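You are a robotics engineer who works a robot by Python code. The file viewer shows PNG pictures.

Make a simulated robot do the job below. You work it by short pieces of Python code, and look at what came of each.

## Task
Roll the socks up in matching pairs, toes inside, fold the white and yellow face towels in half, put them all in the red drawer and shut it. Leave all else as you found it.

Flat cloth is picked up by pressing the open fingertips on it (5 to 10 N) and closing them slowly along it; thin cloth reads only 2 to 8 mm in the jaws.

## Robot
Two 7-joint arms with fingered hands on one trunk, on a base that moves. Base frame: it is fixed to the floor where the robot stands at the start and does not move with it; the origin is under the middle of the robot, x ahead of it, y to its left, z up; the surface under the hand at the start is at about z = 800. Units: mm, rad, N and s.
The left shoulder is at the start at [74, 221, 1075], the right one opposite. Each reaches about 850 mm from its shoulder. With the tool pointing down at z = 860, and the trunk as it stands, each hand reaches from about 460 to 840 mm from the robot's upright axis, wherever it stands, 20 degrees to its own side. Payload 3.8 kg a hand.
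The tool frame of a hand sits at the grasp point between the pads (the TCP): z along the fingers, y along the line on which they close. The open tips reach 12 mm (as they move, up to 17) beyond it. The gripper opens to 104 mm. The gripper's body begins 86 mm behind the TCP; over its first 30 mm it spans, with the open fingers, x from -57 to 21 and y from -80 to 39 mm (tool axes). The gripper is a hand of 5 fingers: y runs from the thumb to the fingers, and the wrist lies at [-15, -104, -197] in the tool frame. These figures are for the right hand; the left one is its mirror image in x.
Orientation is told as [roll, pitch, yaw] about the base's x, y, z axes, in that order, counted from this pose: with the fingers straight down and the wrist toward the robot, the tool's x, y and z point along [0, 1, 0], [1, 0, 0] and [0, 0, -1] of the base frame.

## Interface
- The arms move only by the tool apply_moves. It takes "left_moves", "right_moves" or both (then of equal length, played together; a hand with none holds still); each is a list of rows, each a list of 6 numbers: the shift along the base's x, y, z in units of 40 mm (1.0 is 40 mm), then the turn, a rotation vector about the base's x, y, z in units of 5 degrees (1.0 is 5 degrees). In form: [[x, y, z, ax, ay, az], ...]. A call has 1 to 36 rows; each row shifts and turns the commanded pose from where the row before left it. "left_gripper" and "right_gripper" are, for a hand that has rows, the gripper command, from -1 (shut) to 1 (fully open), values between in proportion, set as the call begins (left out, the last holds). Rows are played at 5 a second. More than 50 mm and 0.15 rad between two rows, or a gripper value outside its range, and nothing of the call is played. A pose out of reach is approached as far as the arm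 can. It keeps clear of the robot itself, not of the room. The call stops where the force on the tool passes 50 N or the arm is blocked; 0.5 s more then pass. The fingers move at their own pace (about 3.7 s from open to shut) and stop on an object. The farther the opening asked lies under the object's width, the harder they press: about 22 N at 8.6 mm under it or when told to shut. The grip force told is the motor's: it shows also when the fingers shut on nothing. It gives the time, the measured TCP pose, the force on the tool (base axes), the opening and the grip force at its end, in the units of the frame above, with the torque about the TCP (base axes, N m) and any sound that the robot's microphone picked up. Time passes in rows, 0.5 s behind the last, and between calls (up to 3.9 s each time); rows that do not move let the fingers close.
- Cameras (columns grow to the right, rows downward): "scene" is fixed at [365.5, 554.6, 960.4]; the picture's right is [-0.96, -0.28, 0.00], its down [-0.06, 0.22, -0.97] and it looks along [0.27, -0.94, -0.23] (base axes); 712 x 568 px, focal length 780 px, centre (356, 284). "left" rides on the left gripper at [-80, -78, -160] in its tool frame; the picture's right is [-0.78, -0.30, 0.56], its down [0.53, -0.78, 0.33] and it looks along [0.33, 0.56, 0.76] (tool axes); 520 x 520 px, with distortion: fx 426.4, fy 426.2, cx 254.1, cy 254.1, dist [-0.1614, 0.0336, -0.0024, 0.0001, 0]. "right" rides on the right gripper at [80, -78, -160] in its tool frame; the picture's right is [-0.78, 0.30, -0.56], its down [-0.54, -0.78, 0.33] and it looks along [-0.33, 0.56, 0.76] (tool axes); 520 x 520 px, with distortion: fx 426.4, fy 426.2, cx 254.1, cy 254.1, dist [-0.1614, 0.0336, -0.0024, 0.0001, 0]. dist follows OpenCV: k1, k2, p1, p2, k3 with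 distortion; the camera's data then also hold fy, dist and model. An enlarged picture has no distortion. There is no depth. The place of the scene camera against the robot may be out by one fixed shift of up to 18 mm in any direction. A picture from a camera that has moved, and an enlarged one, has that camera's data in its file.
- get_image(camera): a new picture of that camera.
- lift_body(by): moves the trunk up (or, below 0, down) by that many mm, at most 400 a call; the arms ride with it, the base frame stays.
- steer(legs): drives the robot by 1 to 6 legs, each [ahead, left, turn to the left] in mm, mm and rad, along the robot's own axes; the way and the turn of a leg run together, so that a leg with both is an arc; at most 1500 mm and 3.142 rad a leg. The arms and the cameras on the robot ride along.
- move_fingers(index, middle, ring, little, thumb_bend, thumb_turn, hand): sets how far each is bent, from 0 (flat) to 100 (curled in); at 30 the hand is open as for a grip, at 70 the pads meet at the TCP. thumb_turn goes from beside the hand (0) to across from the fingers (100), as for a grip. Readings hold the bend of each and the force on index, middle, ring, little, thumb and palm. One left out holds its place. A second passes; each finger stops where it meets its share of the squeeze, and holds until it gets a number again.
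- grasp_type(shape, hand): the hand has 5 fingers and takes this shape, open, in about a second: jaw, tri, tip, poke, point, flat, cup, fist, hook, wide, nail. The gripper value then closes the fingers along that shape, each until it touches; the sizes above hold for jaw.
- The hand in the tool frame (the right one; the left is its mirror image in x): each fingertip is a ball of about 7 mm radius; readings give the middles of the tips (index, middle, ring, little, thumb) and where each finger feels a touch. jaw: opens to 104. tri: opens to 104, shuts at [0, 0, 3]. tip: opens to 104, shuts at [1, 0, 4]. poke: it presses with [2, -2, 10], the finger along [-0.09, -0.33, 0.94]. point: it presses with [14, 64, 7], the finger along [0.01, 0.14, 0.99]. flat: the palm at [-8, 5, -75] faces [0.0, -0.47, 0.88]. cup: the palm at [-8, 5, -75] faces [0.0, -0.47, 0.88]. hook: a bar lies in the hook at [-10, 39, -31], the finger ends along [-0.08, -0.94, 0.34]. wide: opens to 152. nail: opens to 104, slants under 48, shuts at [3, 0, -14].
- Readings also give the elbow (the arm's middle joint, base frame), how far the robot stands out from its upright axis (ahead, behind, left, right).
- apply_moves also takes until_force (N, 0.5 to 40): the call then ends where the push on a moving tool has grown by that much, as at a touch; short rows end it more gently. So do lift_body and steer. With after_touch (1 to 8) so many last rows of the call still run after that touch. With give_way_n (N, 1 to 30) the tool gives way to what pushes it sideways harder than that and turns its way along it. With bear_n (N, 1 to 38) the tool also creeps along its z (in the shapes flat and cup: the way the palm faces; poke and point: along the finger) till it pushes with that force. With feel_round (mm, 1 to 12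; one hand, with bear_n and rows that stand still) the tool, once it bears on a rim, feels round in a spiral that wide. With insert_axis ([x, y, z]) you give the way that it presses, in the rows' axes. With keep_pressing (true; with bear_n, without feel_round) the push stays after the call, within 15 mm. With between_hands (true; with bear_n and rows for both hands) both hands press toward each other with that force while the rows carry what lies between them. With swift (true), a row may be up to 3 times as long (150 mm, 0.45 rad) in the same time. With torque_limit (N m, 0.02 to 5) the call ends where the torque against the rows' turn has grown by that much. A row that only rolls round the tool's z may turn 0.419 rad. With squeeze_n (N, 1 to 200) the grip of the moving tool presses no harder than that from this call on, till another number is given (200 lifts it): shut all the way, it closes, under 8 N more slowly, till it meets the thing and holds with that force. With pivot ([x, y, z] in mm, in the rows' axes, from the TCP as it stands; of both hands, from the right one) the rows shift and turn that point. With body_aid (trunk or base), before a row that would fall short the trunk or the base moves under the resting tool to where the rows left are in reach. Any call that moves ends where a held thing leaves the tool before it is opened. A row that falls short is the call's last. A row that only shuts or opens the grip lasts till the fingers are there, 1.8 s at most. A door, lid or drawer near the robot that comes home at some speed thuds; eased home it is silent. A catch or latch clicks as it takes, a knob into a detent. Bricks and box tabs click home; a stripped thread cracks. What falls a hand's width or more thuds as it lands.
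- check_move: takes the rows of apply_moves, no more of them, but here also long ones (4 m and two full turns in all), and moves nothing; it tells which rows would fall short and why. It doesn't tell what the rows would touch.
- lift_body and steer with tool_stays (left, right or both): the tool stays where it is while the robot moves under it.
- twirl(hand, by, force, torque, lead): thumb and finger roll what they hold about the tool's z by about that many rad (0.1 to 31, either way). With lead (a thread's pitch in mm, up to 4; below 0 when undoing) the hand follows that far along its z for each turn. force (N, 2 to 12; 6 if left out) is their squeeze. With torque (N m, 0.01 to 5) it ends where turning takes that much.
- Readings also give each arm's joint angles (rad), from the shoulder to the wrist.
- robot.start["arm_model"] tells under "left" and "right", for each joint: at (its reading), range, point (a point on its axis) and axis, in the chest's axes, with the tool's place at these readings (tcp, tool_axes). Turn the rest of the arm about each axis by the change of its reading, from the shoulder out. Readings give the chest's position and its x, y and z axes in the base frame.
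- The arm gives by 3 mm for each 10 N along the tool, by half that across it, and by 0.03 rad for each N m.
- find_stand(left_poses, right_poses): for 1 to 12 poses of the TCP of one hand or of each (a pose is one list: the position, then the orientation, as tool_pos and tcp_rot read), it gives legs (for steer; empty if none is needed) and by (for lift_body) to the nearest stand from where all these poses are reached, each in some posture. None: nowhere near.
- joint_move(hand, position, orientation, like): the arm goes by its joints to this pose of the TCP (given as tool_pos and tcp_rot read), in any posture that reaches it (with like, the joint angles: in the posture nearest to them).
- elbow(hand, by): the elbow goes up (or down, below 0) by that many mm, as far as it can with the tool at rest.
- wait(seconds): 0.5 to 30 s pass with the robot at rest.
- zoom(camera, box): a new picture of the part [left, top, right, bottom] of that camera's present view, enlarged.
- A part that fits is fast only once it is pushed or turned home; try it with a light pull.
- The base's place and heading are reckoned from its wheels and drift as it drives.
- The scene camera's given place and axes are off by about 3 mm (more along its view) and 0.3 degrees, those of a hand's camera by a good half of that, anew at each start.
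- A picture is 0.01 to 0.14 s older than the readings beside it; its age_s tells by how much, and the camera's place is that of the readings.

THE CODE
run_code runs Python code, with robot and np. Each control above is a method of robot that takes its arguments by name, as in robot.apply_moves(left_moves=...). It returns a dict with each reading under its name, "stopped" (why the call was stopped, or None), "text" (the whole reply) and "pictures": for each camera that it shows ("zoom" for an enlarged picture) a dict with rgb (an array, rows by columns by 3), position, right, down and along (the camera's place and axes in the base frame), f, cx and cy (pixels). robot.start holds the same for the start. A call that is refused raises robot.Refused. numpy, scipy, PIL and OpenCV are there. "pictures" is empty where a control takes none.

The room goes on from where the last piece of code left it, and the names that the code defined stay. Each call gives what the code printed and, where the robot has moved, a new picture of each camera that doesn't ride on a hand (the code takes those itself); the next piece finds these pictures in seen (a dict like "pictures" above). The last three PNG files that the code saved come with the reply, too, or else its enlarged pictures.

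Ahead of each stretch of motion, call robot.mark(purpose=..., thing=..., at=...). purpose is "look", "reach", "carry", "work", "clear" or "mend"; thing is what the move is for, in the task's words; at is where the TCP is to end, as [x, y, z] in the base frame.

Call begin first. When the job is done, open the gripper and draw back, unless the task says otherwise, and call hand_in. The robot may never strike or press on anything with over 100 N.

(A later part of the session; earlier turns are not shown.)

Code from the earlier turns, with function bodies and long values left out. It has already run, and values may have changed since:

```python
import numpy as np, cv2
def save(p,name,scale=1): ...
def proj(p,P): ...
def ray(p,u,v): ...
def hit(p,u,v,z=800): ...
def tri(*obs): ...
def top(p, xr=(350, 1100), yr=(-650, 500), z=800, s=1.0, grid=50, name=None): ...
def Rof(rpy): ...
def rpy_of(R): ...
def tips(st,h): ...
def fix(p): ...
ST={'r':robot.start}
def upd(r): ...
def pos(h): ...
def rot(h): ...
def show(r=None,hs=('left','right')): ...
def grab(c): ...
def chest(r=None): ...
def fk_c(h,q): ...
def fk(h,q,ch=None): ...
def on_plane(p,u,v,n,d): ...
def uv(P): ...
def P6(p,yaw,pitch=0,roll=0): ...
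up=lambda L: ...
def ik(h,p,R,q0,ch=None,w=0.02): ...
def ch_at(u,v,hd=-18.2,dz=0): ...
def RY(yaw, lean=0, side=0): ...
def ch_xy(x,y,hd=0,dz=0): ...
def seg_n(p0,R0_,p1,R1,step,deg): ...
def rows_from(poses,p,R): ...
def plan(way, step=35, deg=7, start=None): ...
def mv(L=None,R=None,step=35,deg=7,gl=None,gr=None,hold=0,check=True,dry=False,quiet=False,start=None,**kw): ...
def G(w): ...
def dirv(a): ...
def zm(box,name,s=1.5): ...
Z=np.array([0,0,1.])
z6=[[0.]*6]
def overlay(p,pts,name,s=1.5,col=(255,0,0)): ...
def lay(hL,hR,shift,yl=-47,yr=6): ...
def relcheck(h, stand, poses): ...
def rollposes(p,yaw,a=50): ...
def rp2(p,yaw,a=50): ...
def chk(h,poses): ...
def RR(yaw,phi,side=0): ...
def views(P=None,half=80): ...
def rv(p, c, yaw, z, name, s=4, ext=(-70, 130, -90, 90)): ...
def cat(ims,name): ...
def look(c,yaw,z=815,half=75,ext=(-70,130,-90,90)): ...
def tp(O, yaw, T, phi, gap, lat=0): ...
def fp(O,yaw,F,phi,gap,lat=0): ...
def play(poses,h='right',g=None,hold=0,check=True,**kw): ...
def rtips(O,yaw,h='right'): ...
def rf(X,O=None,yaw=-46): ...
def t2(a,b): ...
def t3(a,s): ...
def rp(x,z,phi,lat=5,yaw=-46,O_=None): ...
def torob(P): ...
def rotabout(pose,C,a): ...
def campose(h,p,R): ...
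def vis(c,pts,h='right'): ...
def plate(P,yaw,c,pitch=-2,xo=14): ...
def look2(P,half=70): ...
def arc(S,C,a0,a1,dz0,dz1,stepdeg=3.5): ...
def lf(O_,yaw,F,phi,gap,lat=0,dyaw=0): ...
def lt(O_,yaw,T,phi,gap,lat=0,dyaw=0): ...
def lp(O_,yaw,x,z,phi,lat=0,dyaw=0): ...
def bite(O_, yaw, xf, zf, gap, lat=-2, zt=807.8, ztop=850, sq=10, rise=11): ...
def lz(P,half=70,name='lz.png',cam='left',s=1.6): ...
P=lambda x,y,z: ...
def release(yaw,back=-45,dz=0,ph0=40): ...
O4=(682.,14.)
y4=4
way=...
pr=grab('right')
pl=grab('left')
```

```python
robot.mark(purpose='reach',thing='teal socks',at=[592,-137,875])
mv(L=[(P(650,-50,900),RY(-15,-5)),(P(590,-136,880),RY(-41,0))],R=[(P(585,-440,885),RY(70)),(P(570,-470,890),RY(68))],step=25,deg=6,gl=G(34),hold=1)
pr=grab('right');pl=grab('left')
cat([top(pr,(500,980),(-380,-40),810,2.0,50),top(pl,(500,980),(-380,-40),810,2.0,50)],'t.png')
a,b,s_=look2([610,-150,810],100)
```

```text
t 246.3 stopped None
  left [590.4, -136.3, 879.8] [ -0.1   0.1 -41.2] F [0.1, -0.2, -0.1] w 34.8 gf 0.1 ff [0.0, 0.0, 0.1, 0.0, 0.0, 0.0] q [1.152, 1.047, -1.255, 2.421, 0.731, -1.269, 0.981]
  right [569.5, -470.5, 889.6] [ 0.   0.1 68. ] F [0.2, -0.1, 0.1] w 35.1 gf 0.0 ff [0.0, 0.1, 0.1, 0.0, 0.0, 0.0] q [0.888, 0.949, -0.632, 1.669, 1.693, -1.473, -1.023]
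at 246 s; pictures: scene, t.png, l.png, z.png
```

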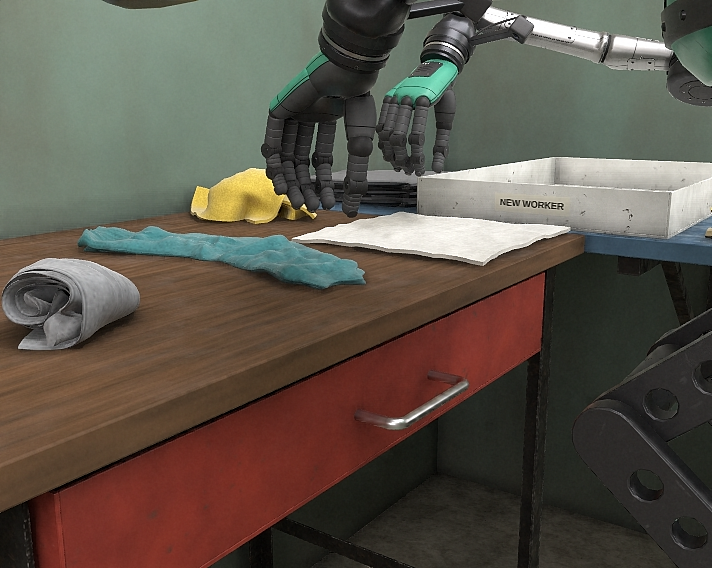

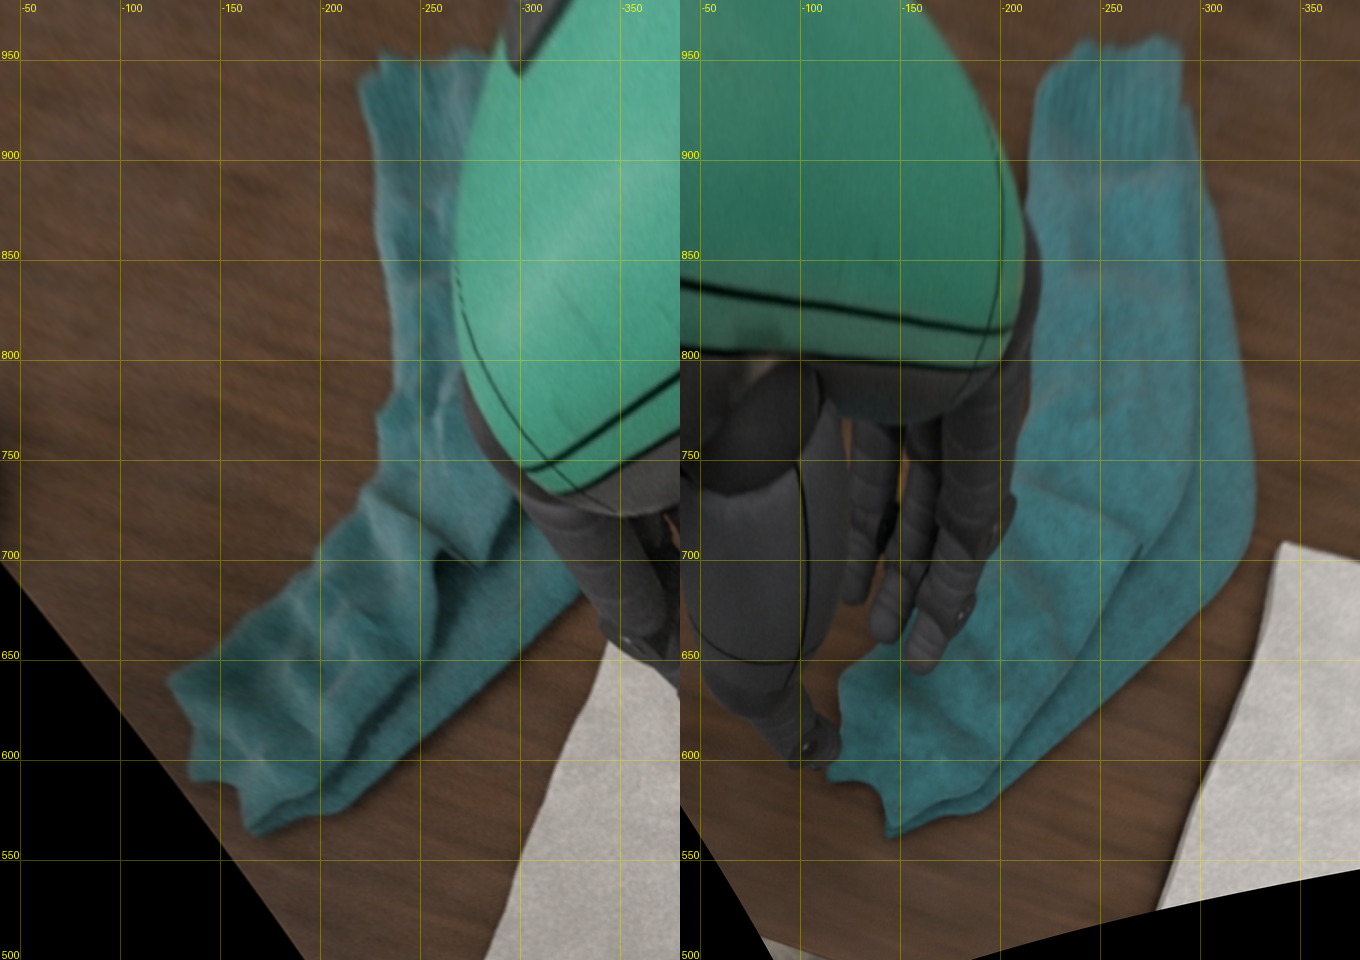

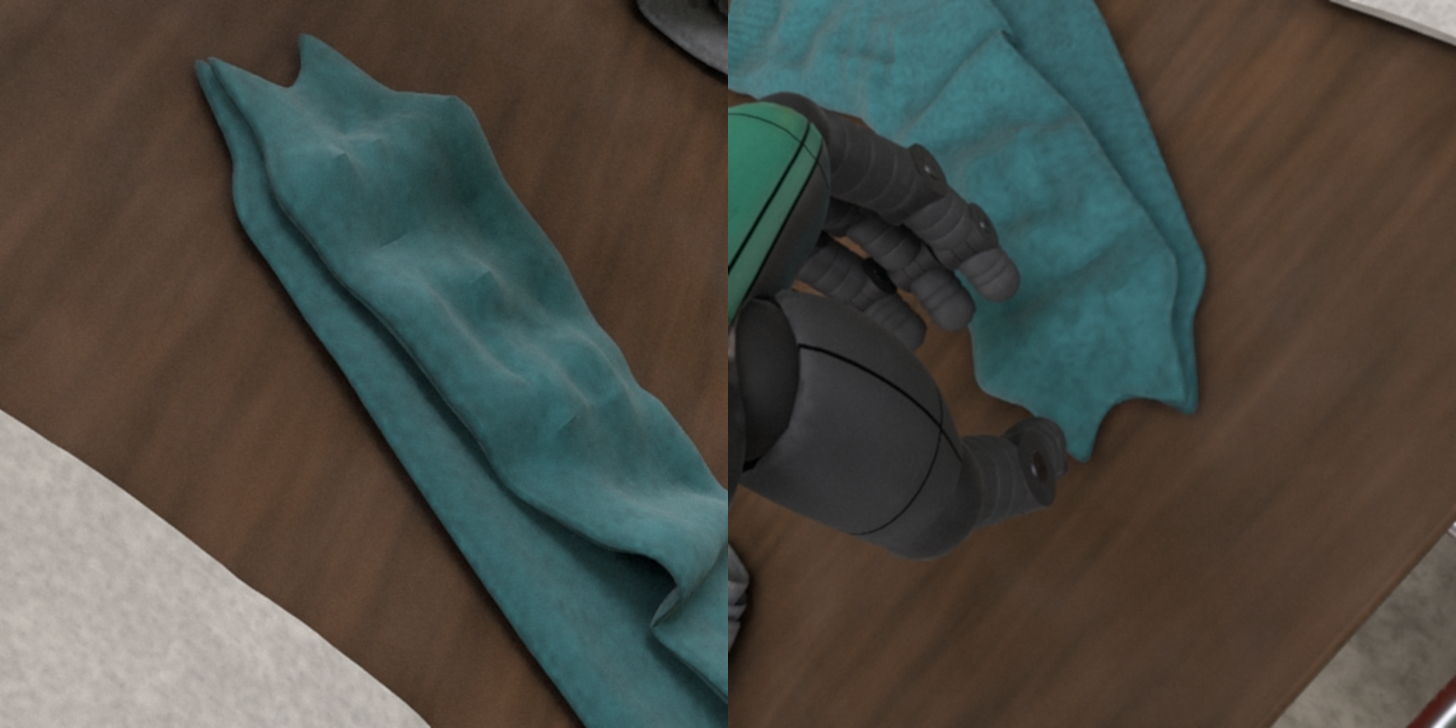

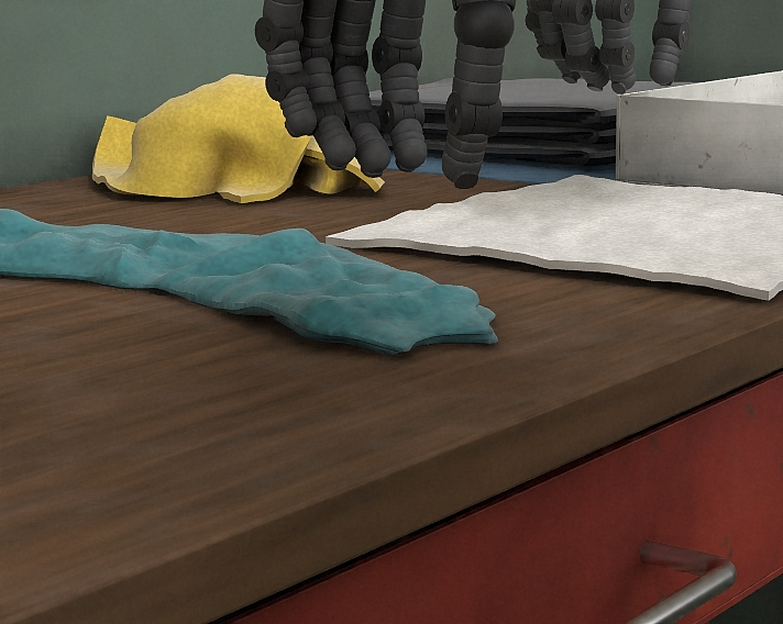

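```python
import linecache
ks=[k for k in linecache.cache if str(k).startswith('code')]
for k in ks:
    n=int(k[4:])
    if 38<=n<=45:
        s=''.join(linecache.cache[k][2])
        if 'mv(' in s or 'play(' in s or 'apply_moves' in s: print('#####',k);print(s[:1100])
rv(pl,(587,-135),-43,806,'r.png',4,(-40,160,-90,90));
```

```text
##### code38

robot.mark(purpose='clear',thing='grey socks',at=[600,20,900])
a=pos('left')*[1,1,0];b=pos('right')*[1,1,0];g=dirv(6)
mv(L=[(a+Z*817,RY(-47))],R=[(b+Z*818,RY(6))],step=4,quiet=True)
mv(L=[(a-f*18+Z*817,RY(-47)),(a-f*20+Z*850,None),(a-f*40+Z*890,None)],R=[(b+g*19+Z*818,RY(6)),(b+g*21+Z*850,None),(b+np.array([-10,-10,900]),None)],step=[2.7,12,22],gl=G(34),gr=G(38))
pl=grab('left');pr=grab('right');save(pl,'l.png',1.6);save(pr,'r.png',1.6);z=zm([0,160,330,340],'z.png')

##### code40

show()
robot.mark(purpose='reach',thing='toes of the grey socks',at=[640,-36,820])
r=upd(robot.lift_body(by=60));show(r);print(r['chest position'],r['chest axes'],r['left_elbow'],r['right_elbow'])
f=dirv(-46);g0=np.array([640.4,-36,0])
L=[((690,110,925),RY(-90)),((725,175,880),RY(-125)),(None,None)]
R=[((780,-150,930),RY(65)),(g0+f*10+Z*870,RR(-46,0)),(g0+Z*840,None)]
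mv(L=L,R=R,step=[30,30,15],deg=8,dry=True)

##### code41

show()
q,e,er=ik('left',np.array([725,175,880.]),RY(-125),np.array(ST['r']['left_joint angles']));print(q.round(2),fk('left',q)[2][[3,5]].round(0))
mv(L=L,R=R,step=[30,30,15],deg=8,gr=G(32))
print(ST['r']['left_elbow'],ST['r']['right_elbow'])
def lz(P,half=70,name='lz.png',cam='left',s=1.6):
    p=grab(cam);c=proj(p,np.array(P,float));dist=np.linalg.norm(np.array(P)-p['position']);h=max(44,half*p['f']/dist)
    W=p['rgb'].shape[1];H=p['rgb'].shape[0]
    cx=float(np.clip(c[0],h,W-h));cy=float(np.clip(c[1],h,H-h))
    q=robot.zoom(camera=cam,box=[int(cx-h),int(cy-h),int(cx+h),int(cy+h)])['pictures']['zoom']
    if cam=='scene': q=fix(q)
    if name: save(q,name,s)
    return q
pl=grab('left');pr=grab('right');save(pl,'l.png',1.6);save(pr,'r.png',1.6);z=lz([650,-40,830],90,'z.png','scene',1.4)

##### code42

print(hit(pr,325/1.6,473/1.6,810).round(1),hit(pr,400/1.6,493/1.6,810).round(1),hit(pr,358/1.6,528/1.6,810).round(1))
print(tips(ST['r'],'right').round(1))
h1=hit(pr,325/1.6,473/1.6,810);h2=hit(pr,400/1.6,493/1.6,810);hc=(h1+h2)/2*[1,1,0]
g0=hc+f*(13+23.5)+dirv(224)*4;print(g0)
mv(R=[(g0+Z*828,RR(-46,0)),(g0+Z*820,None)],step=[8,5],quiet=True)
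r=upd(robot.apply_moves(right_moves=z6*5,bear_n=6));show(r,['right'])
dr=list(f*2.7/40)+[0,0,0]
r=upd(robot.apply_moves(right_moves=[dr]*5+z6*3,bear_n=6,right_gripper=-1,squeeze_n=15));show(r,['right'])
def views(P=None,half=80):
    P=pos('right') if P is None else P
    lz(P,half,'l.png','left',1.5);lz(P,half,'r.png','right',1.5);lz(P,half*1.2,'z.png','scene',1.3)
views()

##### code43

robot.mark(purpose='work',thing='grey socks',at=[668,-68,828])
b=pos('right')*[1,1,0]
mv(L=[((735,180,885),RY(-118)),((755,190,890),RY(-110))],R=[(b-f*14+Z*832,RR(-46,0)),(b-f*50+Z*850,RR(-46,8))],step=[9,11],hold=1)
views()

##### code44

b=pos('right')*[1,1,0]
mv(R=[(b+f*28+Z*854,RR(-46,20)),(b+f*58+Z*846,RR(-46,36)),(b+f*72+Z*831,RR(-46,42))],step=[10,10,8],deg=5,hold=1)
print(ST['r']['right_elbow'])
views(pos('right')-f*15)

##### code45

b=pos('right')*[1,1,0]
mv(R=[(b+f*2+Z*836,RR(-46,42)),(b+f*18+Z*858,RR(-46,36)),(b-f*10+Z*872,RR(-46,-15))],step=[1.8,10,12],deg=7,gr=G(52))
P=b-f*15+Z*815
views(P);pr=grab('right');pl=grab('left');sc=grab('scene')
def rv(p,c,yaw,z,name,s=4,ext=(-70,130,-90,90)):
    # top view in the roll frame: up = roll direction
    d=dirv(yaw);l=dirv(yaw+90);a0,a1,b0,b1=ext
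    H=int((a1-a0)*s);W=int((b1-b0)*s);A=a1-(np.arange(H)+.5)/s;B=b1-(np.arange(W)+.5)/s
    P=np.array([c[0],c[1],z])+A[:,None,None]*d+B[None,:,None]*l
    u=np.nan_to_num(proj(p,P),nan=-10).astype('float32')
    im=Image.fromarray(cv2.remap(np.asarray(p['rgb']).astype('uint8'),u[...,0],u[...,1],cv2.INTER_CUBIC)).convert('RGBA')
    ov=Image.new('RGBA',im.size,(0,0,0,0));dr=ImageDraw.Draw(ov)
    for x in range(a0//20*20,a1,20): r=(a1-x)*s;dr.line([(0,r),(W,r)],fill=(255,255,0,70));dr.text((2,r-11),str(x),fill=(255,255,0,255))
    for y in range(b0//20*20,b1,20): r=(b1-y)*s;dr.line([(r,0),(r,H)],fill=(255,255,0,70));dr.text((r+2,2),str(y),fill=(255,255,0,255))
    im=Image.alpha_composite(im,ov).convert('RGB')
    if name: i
at 246 s; pictures: r.png
```

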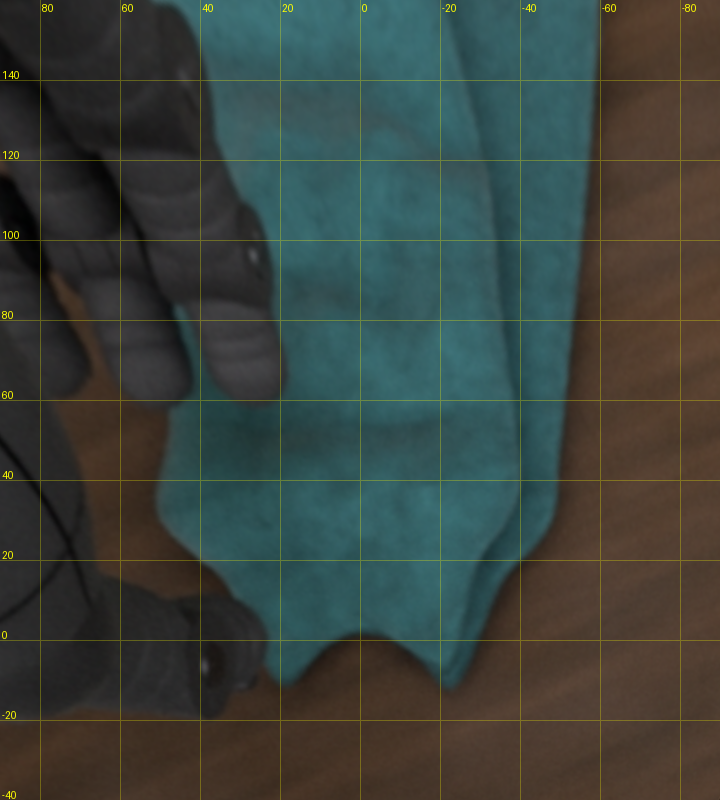

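```python
OT=np.array([587.,-135.,0]);yT=-44;fT=dirv(yT)
g0=OT+fT*35+dirv(yT+90)*(-3)
robot.mark(purpose='reach',thing='toes of the teal socks',at=list(g0+Z*814))
mv(L=[(g0+Z*835,RY(yT,-1)),(g0+Z*820,None)],step=[14,6],quiet=True,gl=G(32))
r=upd(robot.apply_moves(left_moves=z6*5,bear_n=6));show(r,['left']);print(rtips(OT,yT,'left'))
lz(g0+Z*810,60,'a.png','right',1.4)
dr=list(fT*2.7/40)+[0,0,0]
r=upd(robot.apply_moves(left_moves=[dr]*5+z6*3,bear_n=6,left_gripper=-1,squeeze_n=14));show(r,['left']);print(rtips(OT,yT,'left'))
a,b,s_=look2(pos('left'),70)
```

```text
t 249.3 stopped None
  left [610.4, -161.2, 813.3] [  0.   -1.4 -43.9] F [0.1, 0.7, 6.7] w 33.2 gf 0.1 ff [0.0, 0.0, 0.1, 0.1, 0.0, 0.1] q [1.066, 0.948, -1.361, 2.238, 0.55, -1.107, 0.949]
[[ 58.1  -8.8 809.6]
 [ 57.6   8.  809.6]
 [ 59.1  24.6 814. ]
 [ 60.4  40.7 826. ]
 [ 11.5  -2.7 810.1]]
t 251.4 stopped None
  left [620.1, -171.4, 814.1] [  0.1  -1.5 -44. ] F [0.5, 0.0, 5.5] w 0.0 gf 14.5 ff [0.0, 0.0, 0.0, 0.1, 0.0, 0.1] q [1.08, 0.909, -1.354, 2.192, 0.567, -1.108, 0.932]
[[ 54.4  -9.5 809.5]
 [ 52.4   8.2 810.1]
 [ 48.1  23.4 813. ]
 [ 50.1  39.9 826.6]
 [ 38.8  -2.1 809.3]]
at 252 s; pictures: scene, a.png, l.png, z.png
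```

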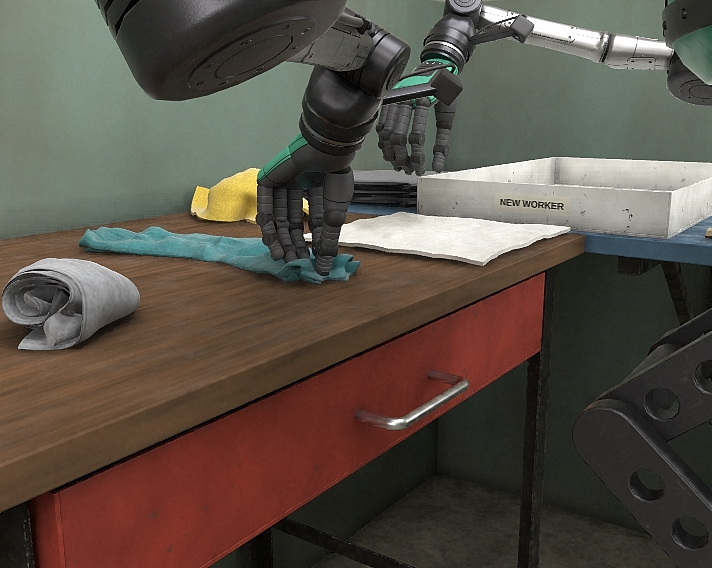

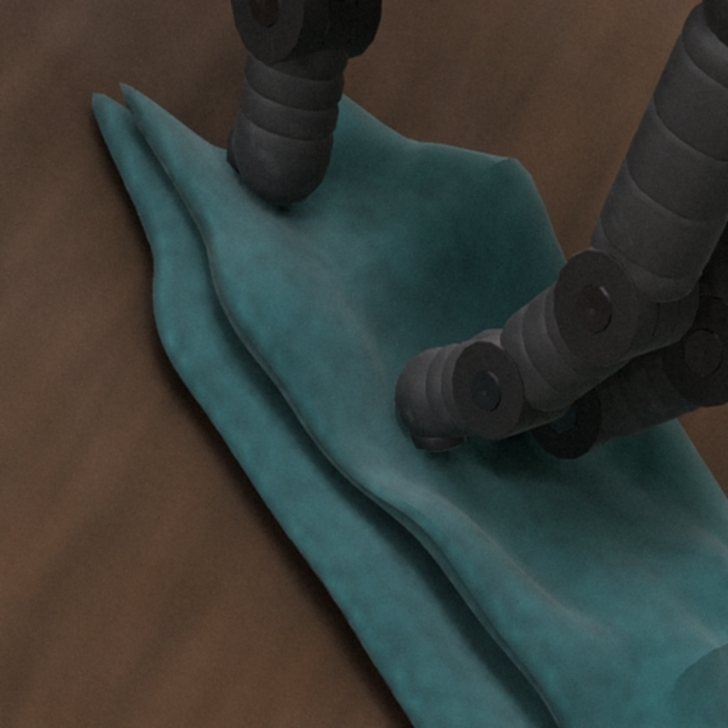

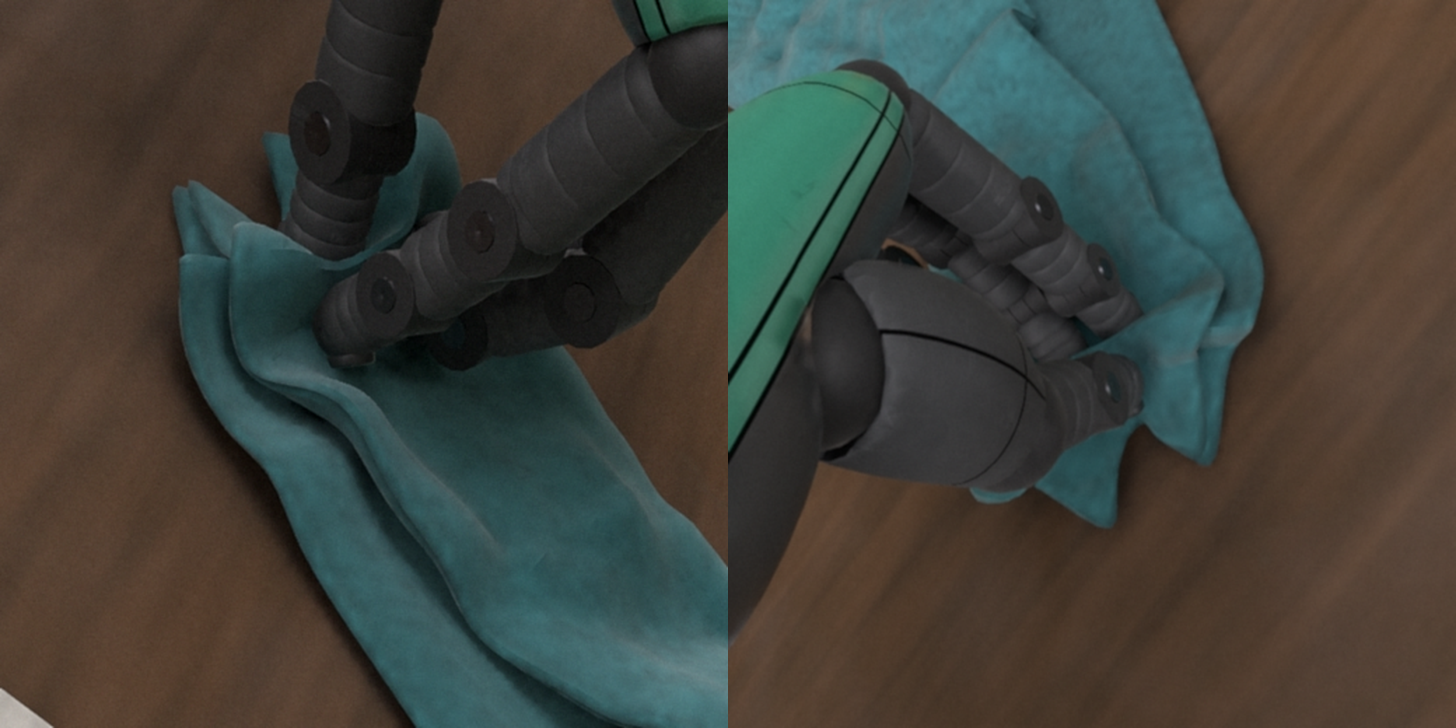

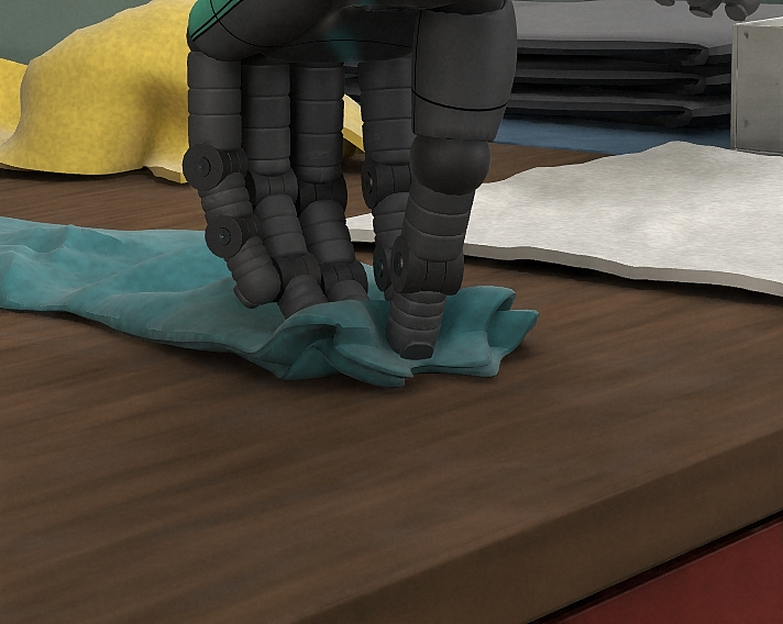

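```python
b0=pos('left')*[1,1,0]
robot.mark(purpose='work',thing='teal socks',at=list(b0+fT*55+Z*828))
mv(L=[lp(b0,yT,-6,830,4),lp(b0,yT,-14,846,14),lp(b0,yT,10,849,27),lp(b0,yT,36,842,38),lp(b0,yT,54,828,43)],step=[8,9,9,9,7],deg=5,hold=1)
print(ST['r']['left_elbow'],rtips(OT,yT,'left'))
a,b,s_=look2(pos('left')-fT*10-Z*8,70)
```

```text
t 256.0 stopped None
  left [658.1, -208.3, 825.9] [  0.   43.6 -43.6] F [-0.1, 0.1, 0.2] w 0.0 gf 14.0 ff [0.0, 0.0, 0.0, 0.1, 0.0, 0.0] q [1.36, 0.29, -1.333, 1.236, 1.258, -1.679, 0.469]
[575.9, 61.2, 1049.0] [[102.8 -10.2 818.8]
 [101.9   8.3 820.7]
 [100.4  23.3 825.8]
 [111.3  39.8 834. ]
 [ 92.5  -3.4 830.4]]
at 256 s; pictures: scene, l.png, z.png
```

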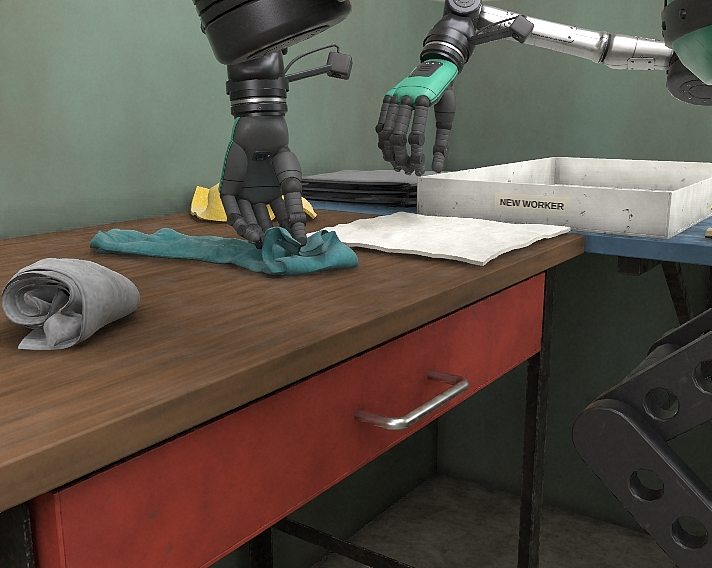

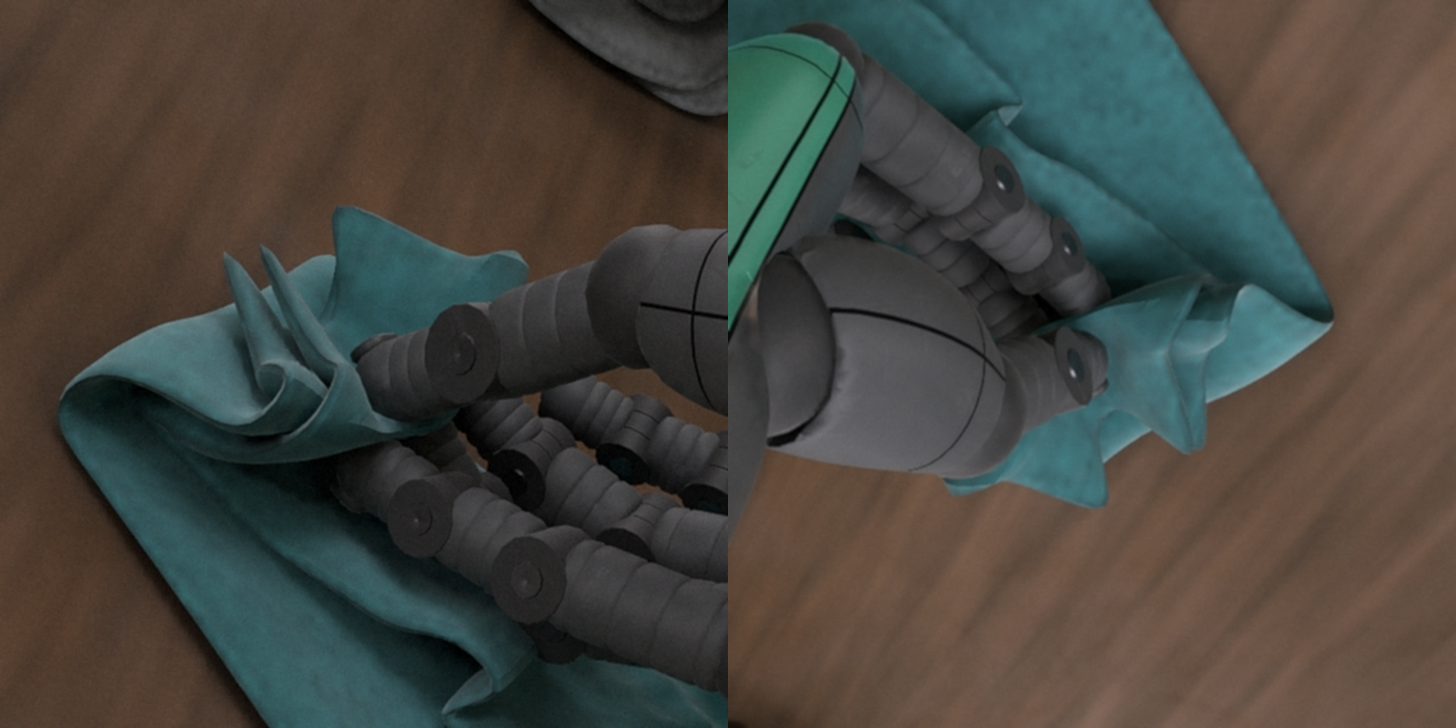

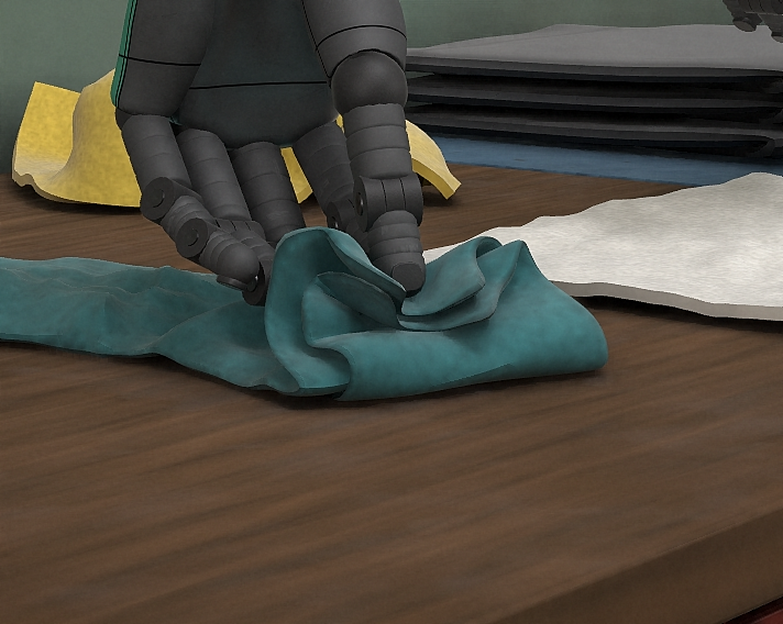

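```python
pl=grab('left');pr=grab('right')
cat([rv(pl,OT,yT,812,None,3.2,(0,220,-100,100)),rv(pr,OT,yT,812,None,3.2,(0,220,-100,100))],'r.png')
print(chk('left',[lp(b0,yT,80,826,43,2)]))
```

```text
every row is in reach
at 256 s; pictures: scene, r.png
```

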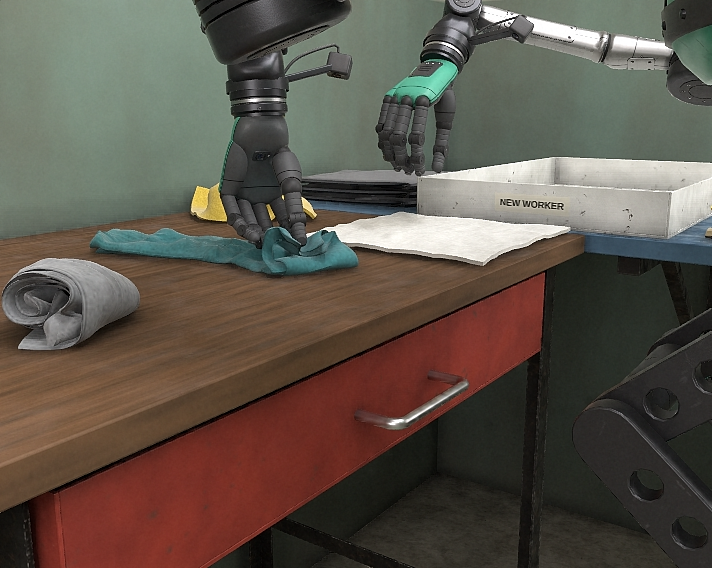

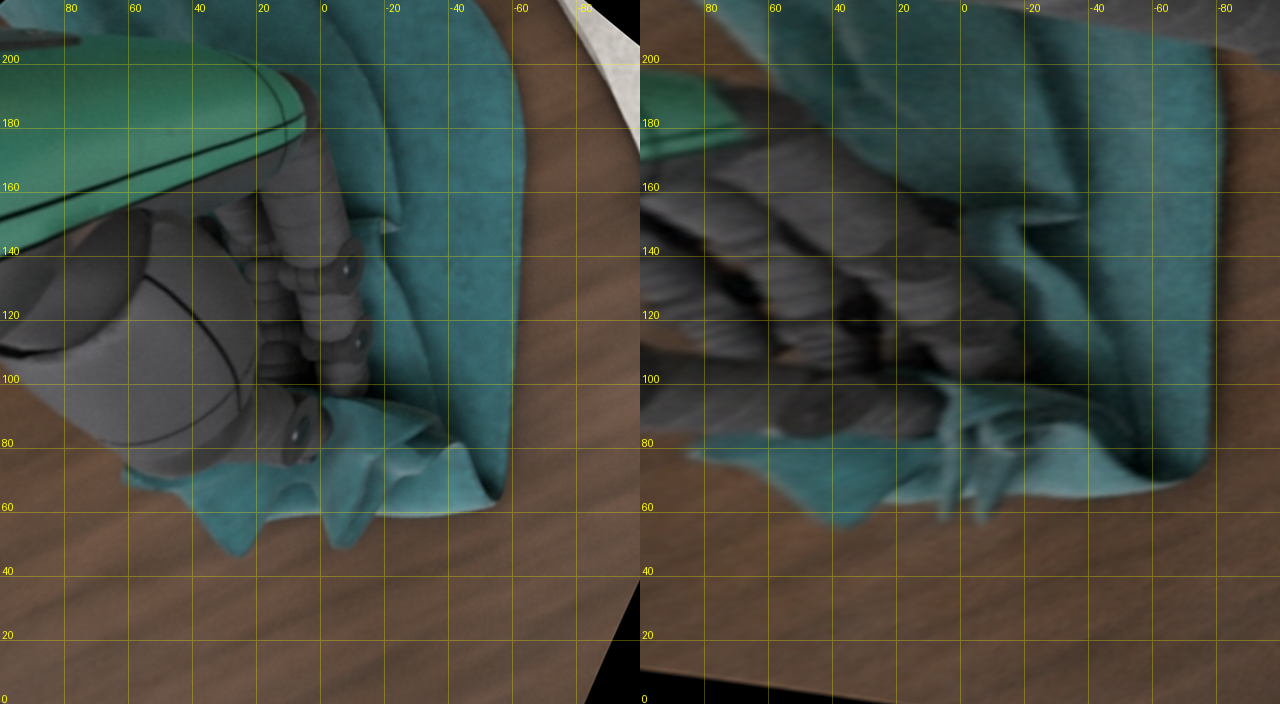

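```python
mv(L=[lp(b0,yT,82,826,43,1)],step=7,hold=1)
lz(pos('left')-fT*15-Z*8,70,'a.png','right',1.4)
robot.mark(purpose='clear',thing='teal socks',at=list(b0+fT*45+Z*870))
p=pos('left');O2=(p-20*fT)[:2]
seq=[((10,829),40,5.6),((11,827.5),34,11),((12,826),28,17),((13,825),22,22),((13,824),15,28),((13,833),8,34),((10,850),2,39),((0,862),-4,42),((-25,866),-8,42),((-48,866),-10,42)]
play([lt(O2,yT,T,ph,g,0.5) for T,ph,g in seq],h='left',g=42,hold=1)
a,b,s_=look2(OT+fT*110+Z*815,80)
pl=grab('left');pr=grab('right')
cat([rv(pl,OT,yT,815,None,3.2,(20,240,-100,100)),rv(pr,OT,yT,815,None,3.2,(20,240,-100,100))],'r.png')
```

```text
t 257.5 stopped None
  left [679.5, -227.6, 825.2] [  0.2  43.  -44. ] F [0.0, 0.2, 0.0] w 0.0 gf 14.2 ff [0.0, 0.0, 0.0, 0.1, 0.1, 0.0] q [1.389, 0.188, -1.333, 1.052, 1.244, -1.655, 0.384]
t 260.1 stopped None
  left [651.3, -200.2, 873.4] [ -0.1 -10.4 -44.1] F [-0.1, -0.3, -0.2] w 44.0 gf 0.1 ff [0.0, 0.0, 0.0, 0.1, 0.1, 0.0] q [1.161, 0.89, -1.302, 2.199, 0.55, -1.077, 0.953]
at 260 s; pictures: scene, l.png, z.png, r.png
```

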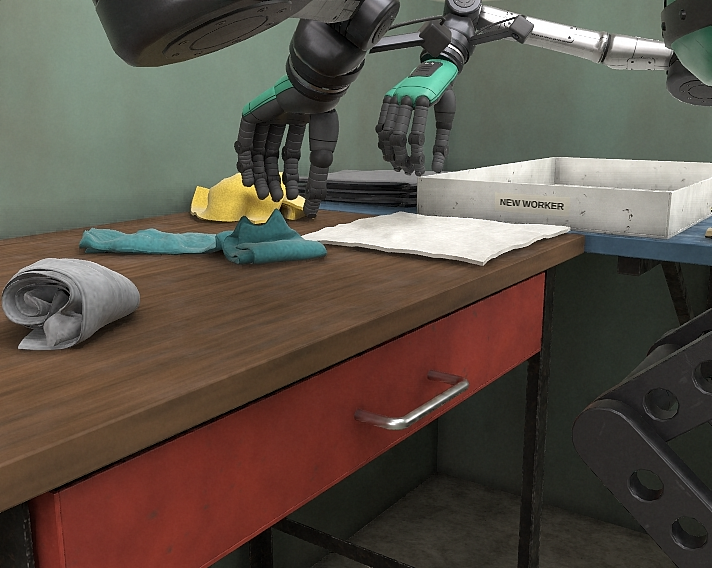

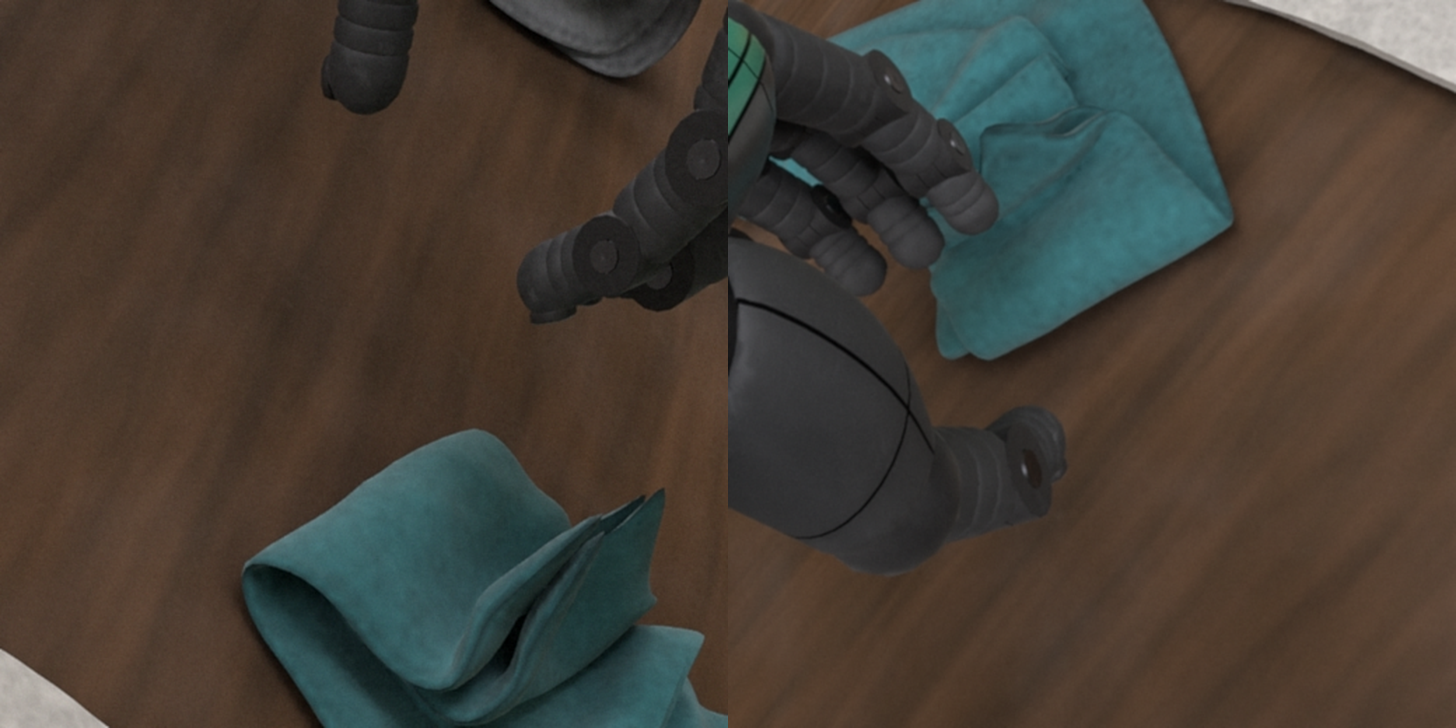

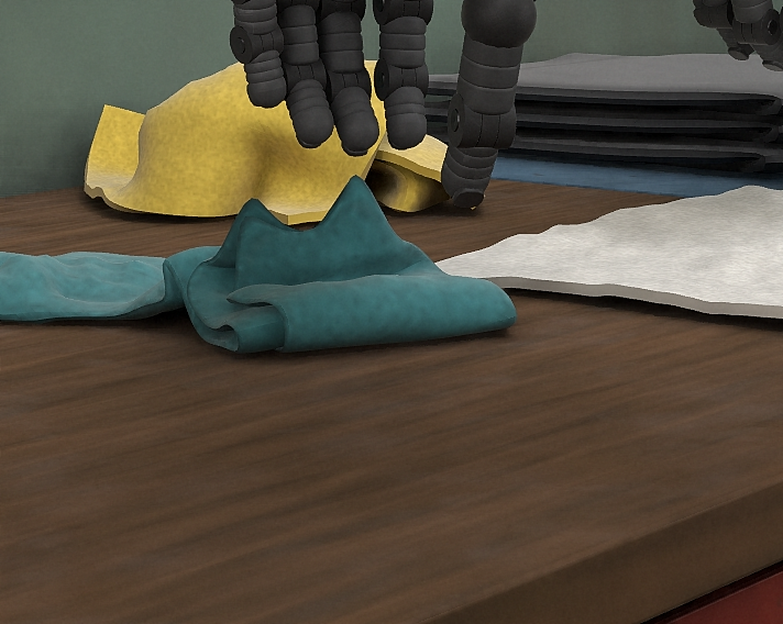

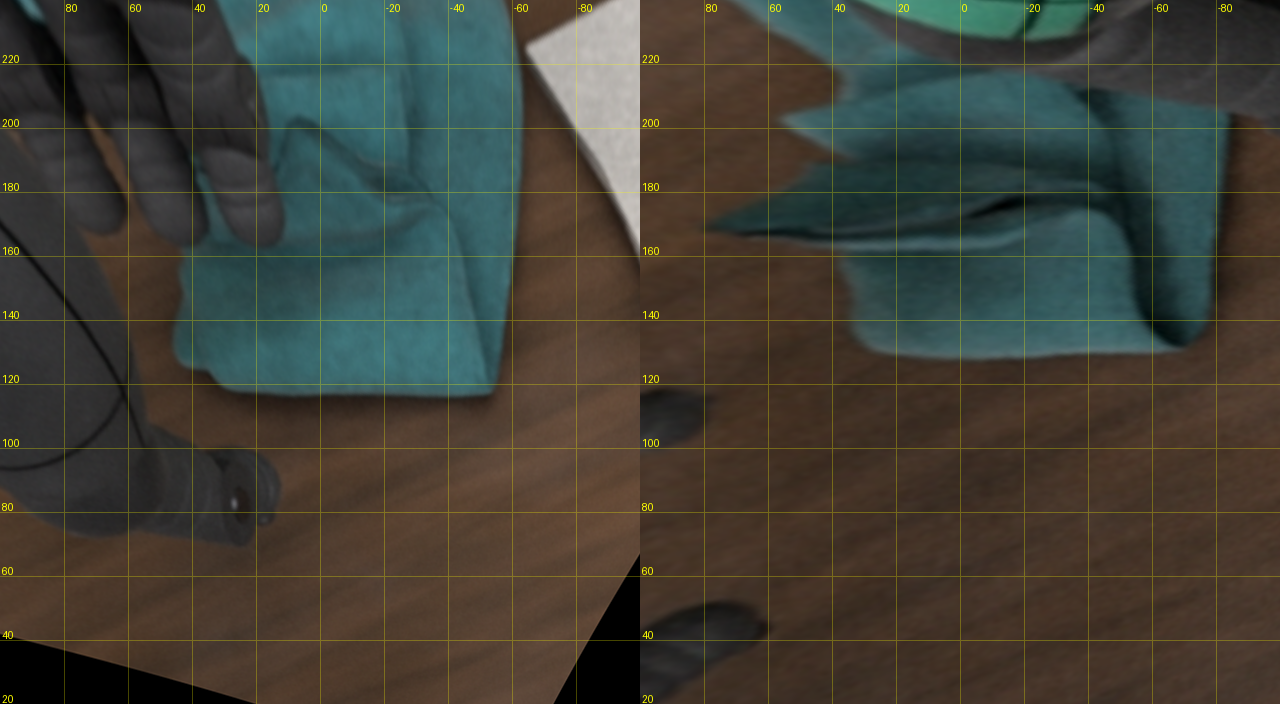

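```python
robot.mark(purpose='work',thing='toes of the teal socks',at=list(OT+fT*130+Z*818))
lat=-6
way=[lf(OT,yT,(165,872),0,41,lat),lf(OT,yT,(190,858),6,41,lat),lf(OT,yT,(188,838),6,41,lat),lf(OT,yT,(168,834),2,41,lat),lf(OT,yT,(152,827),-5,41,lat),lf(OT,yT,(150,819),-12.5,41,lat)]
mv(L=way,step=[16,14,10,7,6,5],deg=5,gl=G(41),hold=1)
print(rtips(OT,yT,'left'))
a,b,s_=look2(OT+fT*140+Z*815,70)
```

```text
t 264.2 stopped None
  left [670.8, -223.5, 817.1] [  0.1 -12.3 -43.8] F [-0.2, -0.5, 0.9] w 42.1 gf 0.0 ff [0.1, 0.0, 0.0, 0.0, 0.0, 0.1] q [1.066, 0.787, -1.347, 2.026, 0.375, -0.963, 0.984]
[[149.5 -11.5 819.2]
 [149.4   6.3 819.4]
 [149.2  21.5 823.3]
 [148.1  37.3 835. ]
 [ 94.7  -5.6 808.1]]
at 264 s; pictures: scene, l.png, z.png
```

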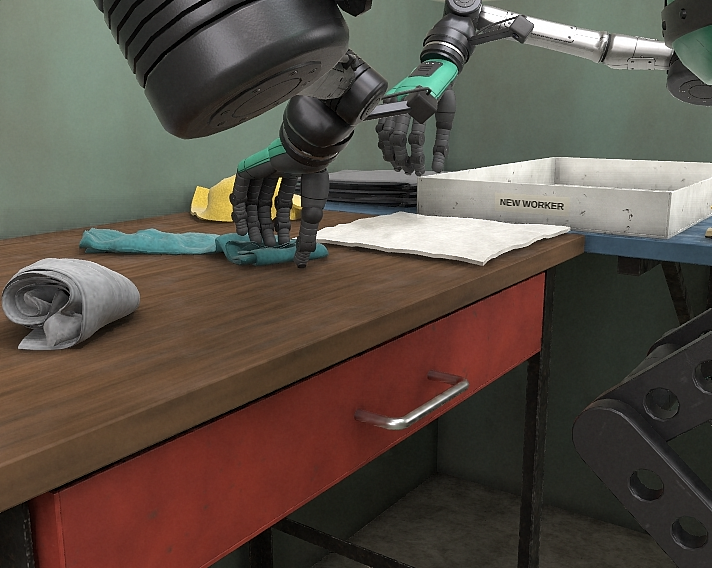

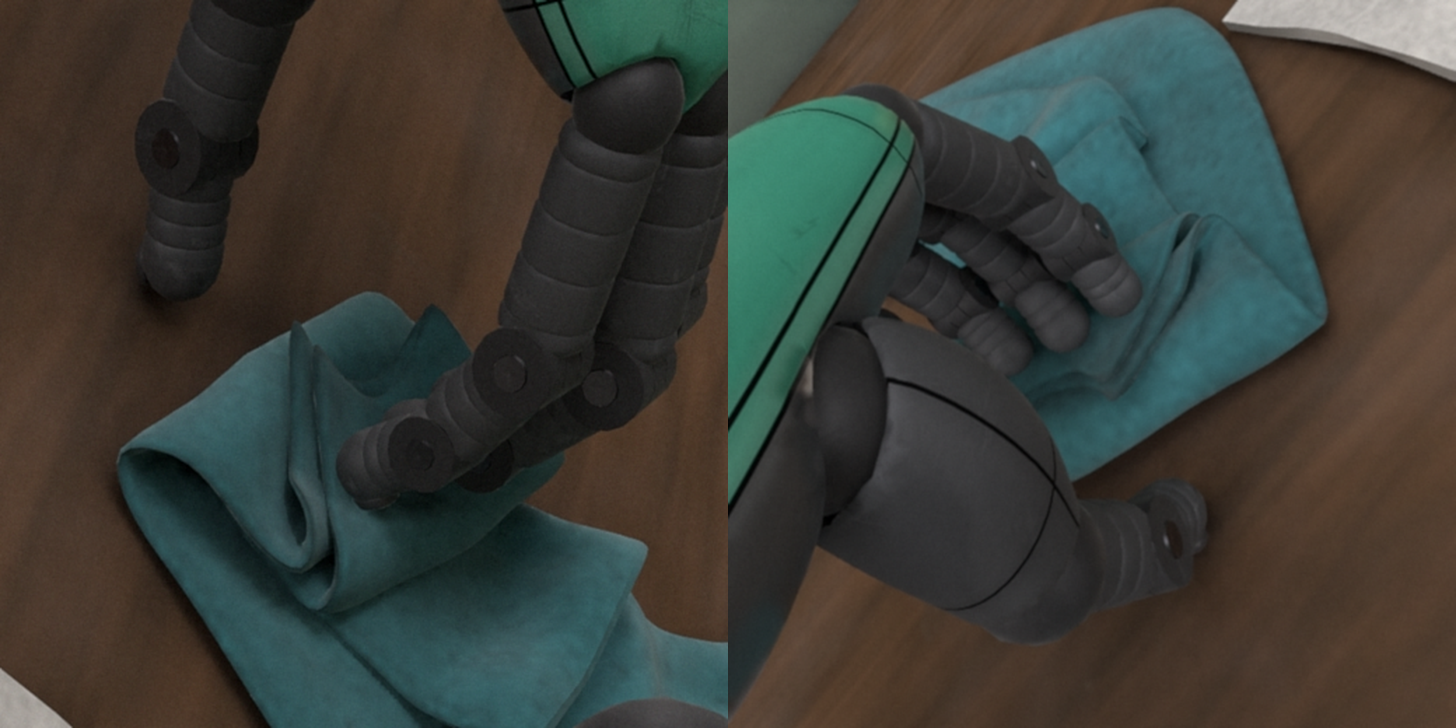

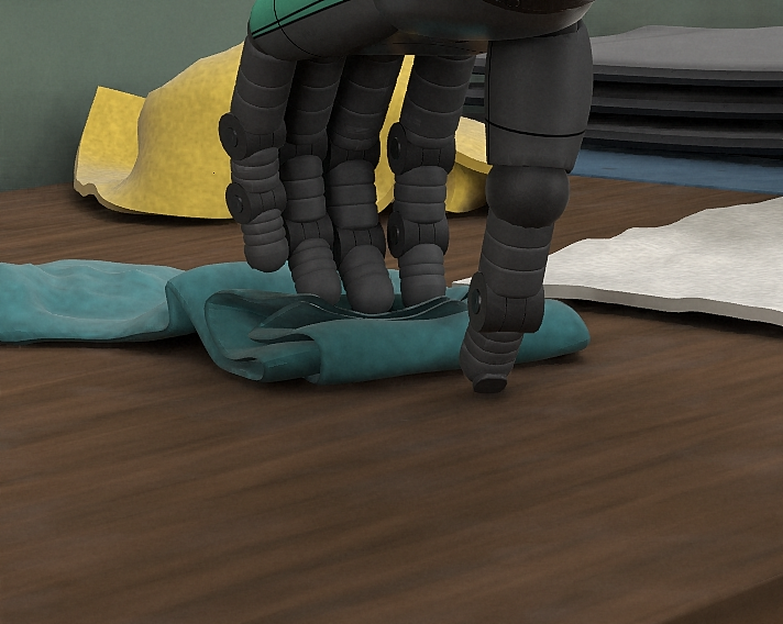

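```python
def sweep(O_,yaw,xf,gap,lat,zf0,zt=807.8,sq=10,rise=11):
    n=int(np.ceil(gap/5.6));ps=[]
    for k in range(1,n+2):
        g=max(0,gap-5.6*k)
        if g>gap-17: p=-np.degrees(np.arcsin(min(0.6,(zf0-zt+1.0)/(g+15.4))));F=(xf,zf0);pl_=p;k0=k
        else:
            w=(k-k0)/(n+1-k0);p=min(pl_+8.2*(k-k0),20);F=(xf+4*w**2,zf0+rise*w**2)
        ps.append(lf(O_,yaw,F,p,g,lat))
    play(ps,h='left',g=0,hold=1,squeeze_n=sq)
    print(rtips(O_,yaw,'left')[[0,1,4]])
robot.mark(purpose='work',thing='teal socks',at=list(OT+fT*148+Z*833))
sweep(OT,yT,150,42,-6,817.5)
a,b,s_=look2(OT+fT*150+Z*820,70)
```

```text
t 266.9 stopped None
  left [690.2, -243.0, 834.9] [  0.   20.  -44.2] F [0.1, -0.3, -0.2] w 0.0 gf 6.1 ff [0.1, 0.0, 0.0, 0.1, 0.0, 0.0] q [1.353, 0.435, -1.34, 1.503, 1.075, -1.367, 0.588]
[[152.7 -13.3 828.7]
 [150.2   5.2 828.7]
 [137.7  -5.9 834. ]]
at 267 s; pictures: scene, l.png, z.png
```

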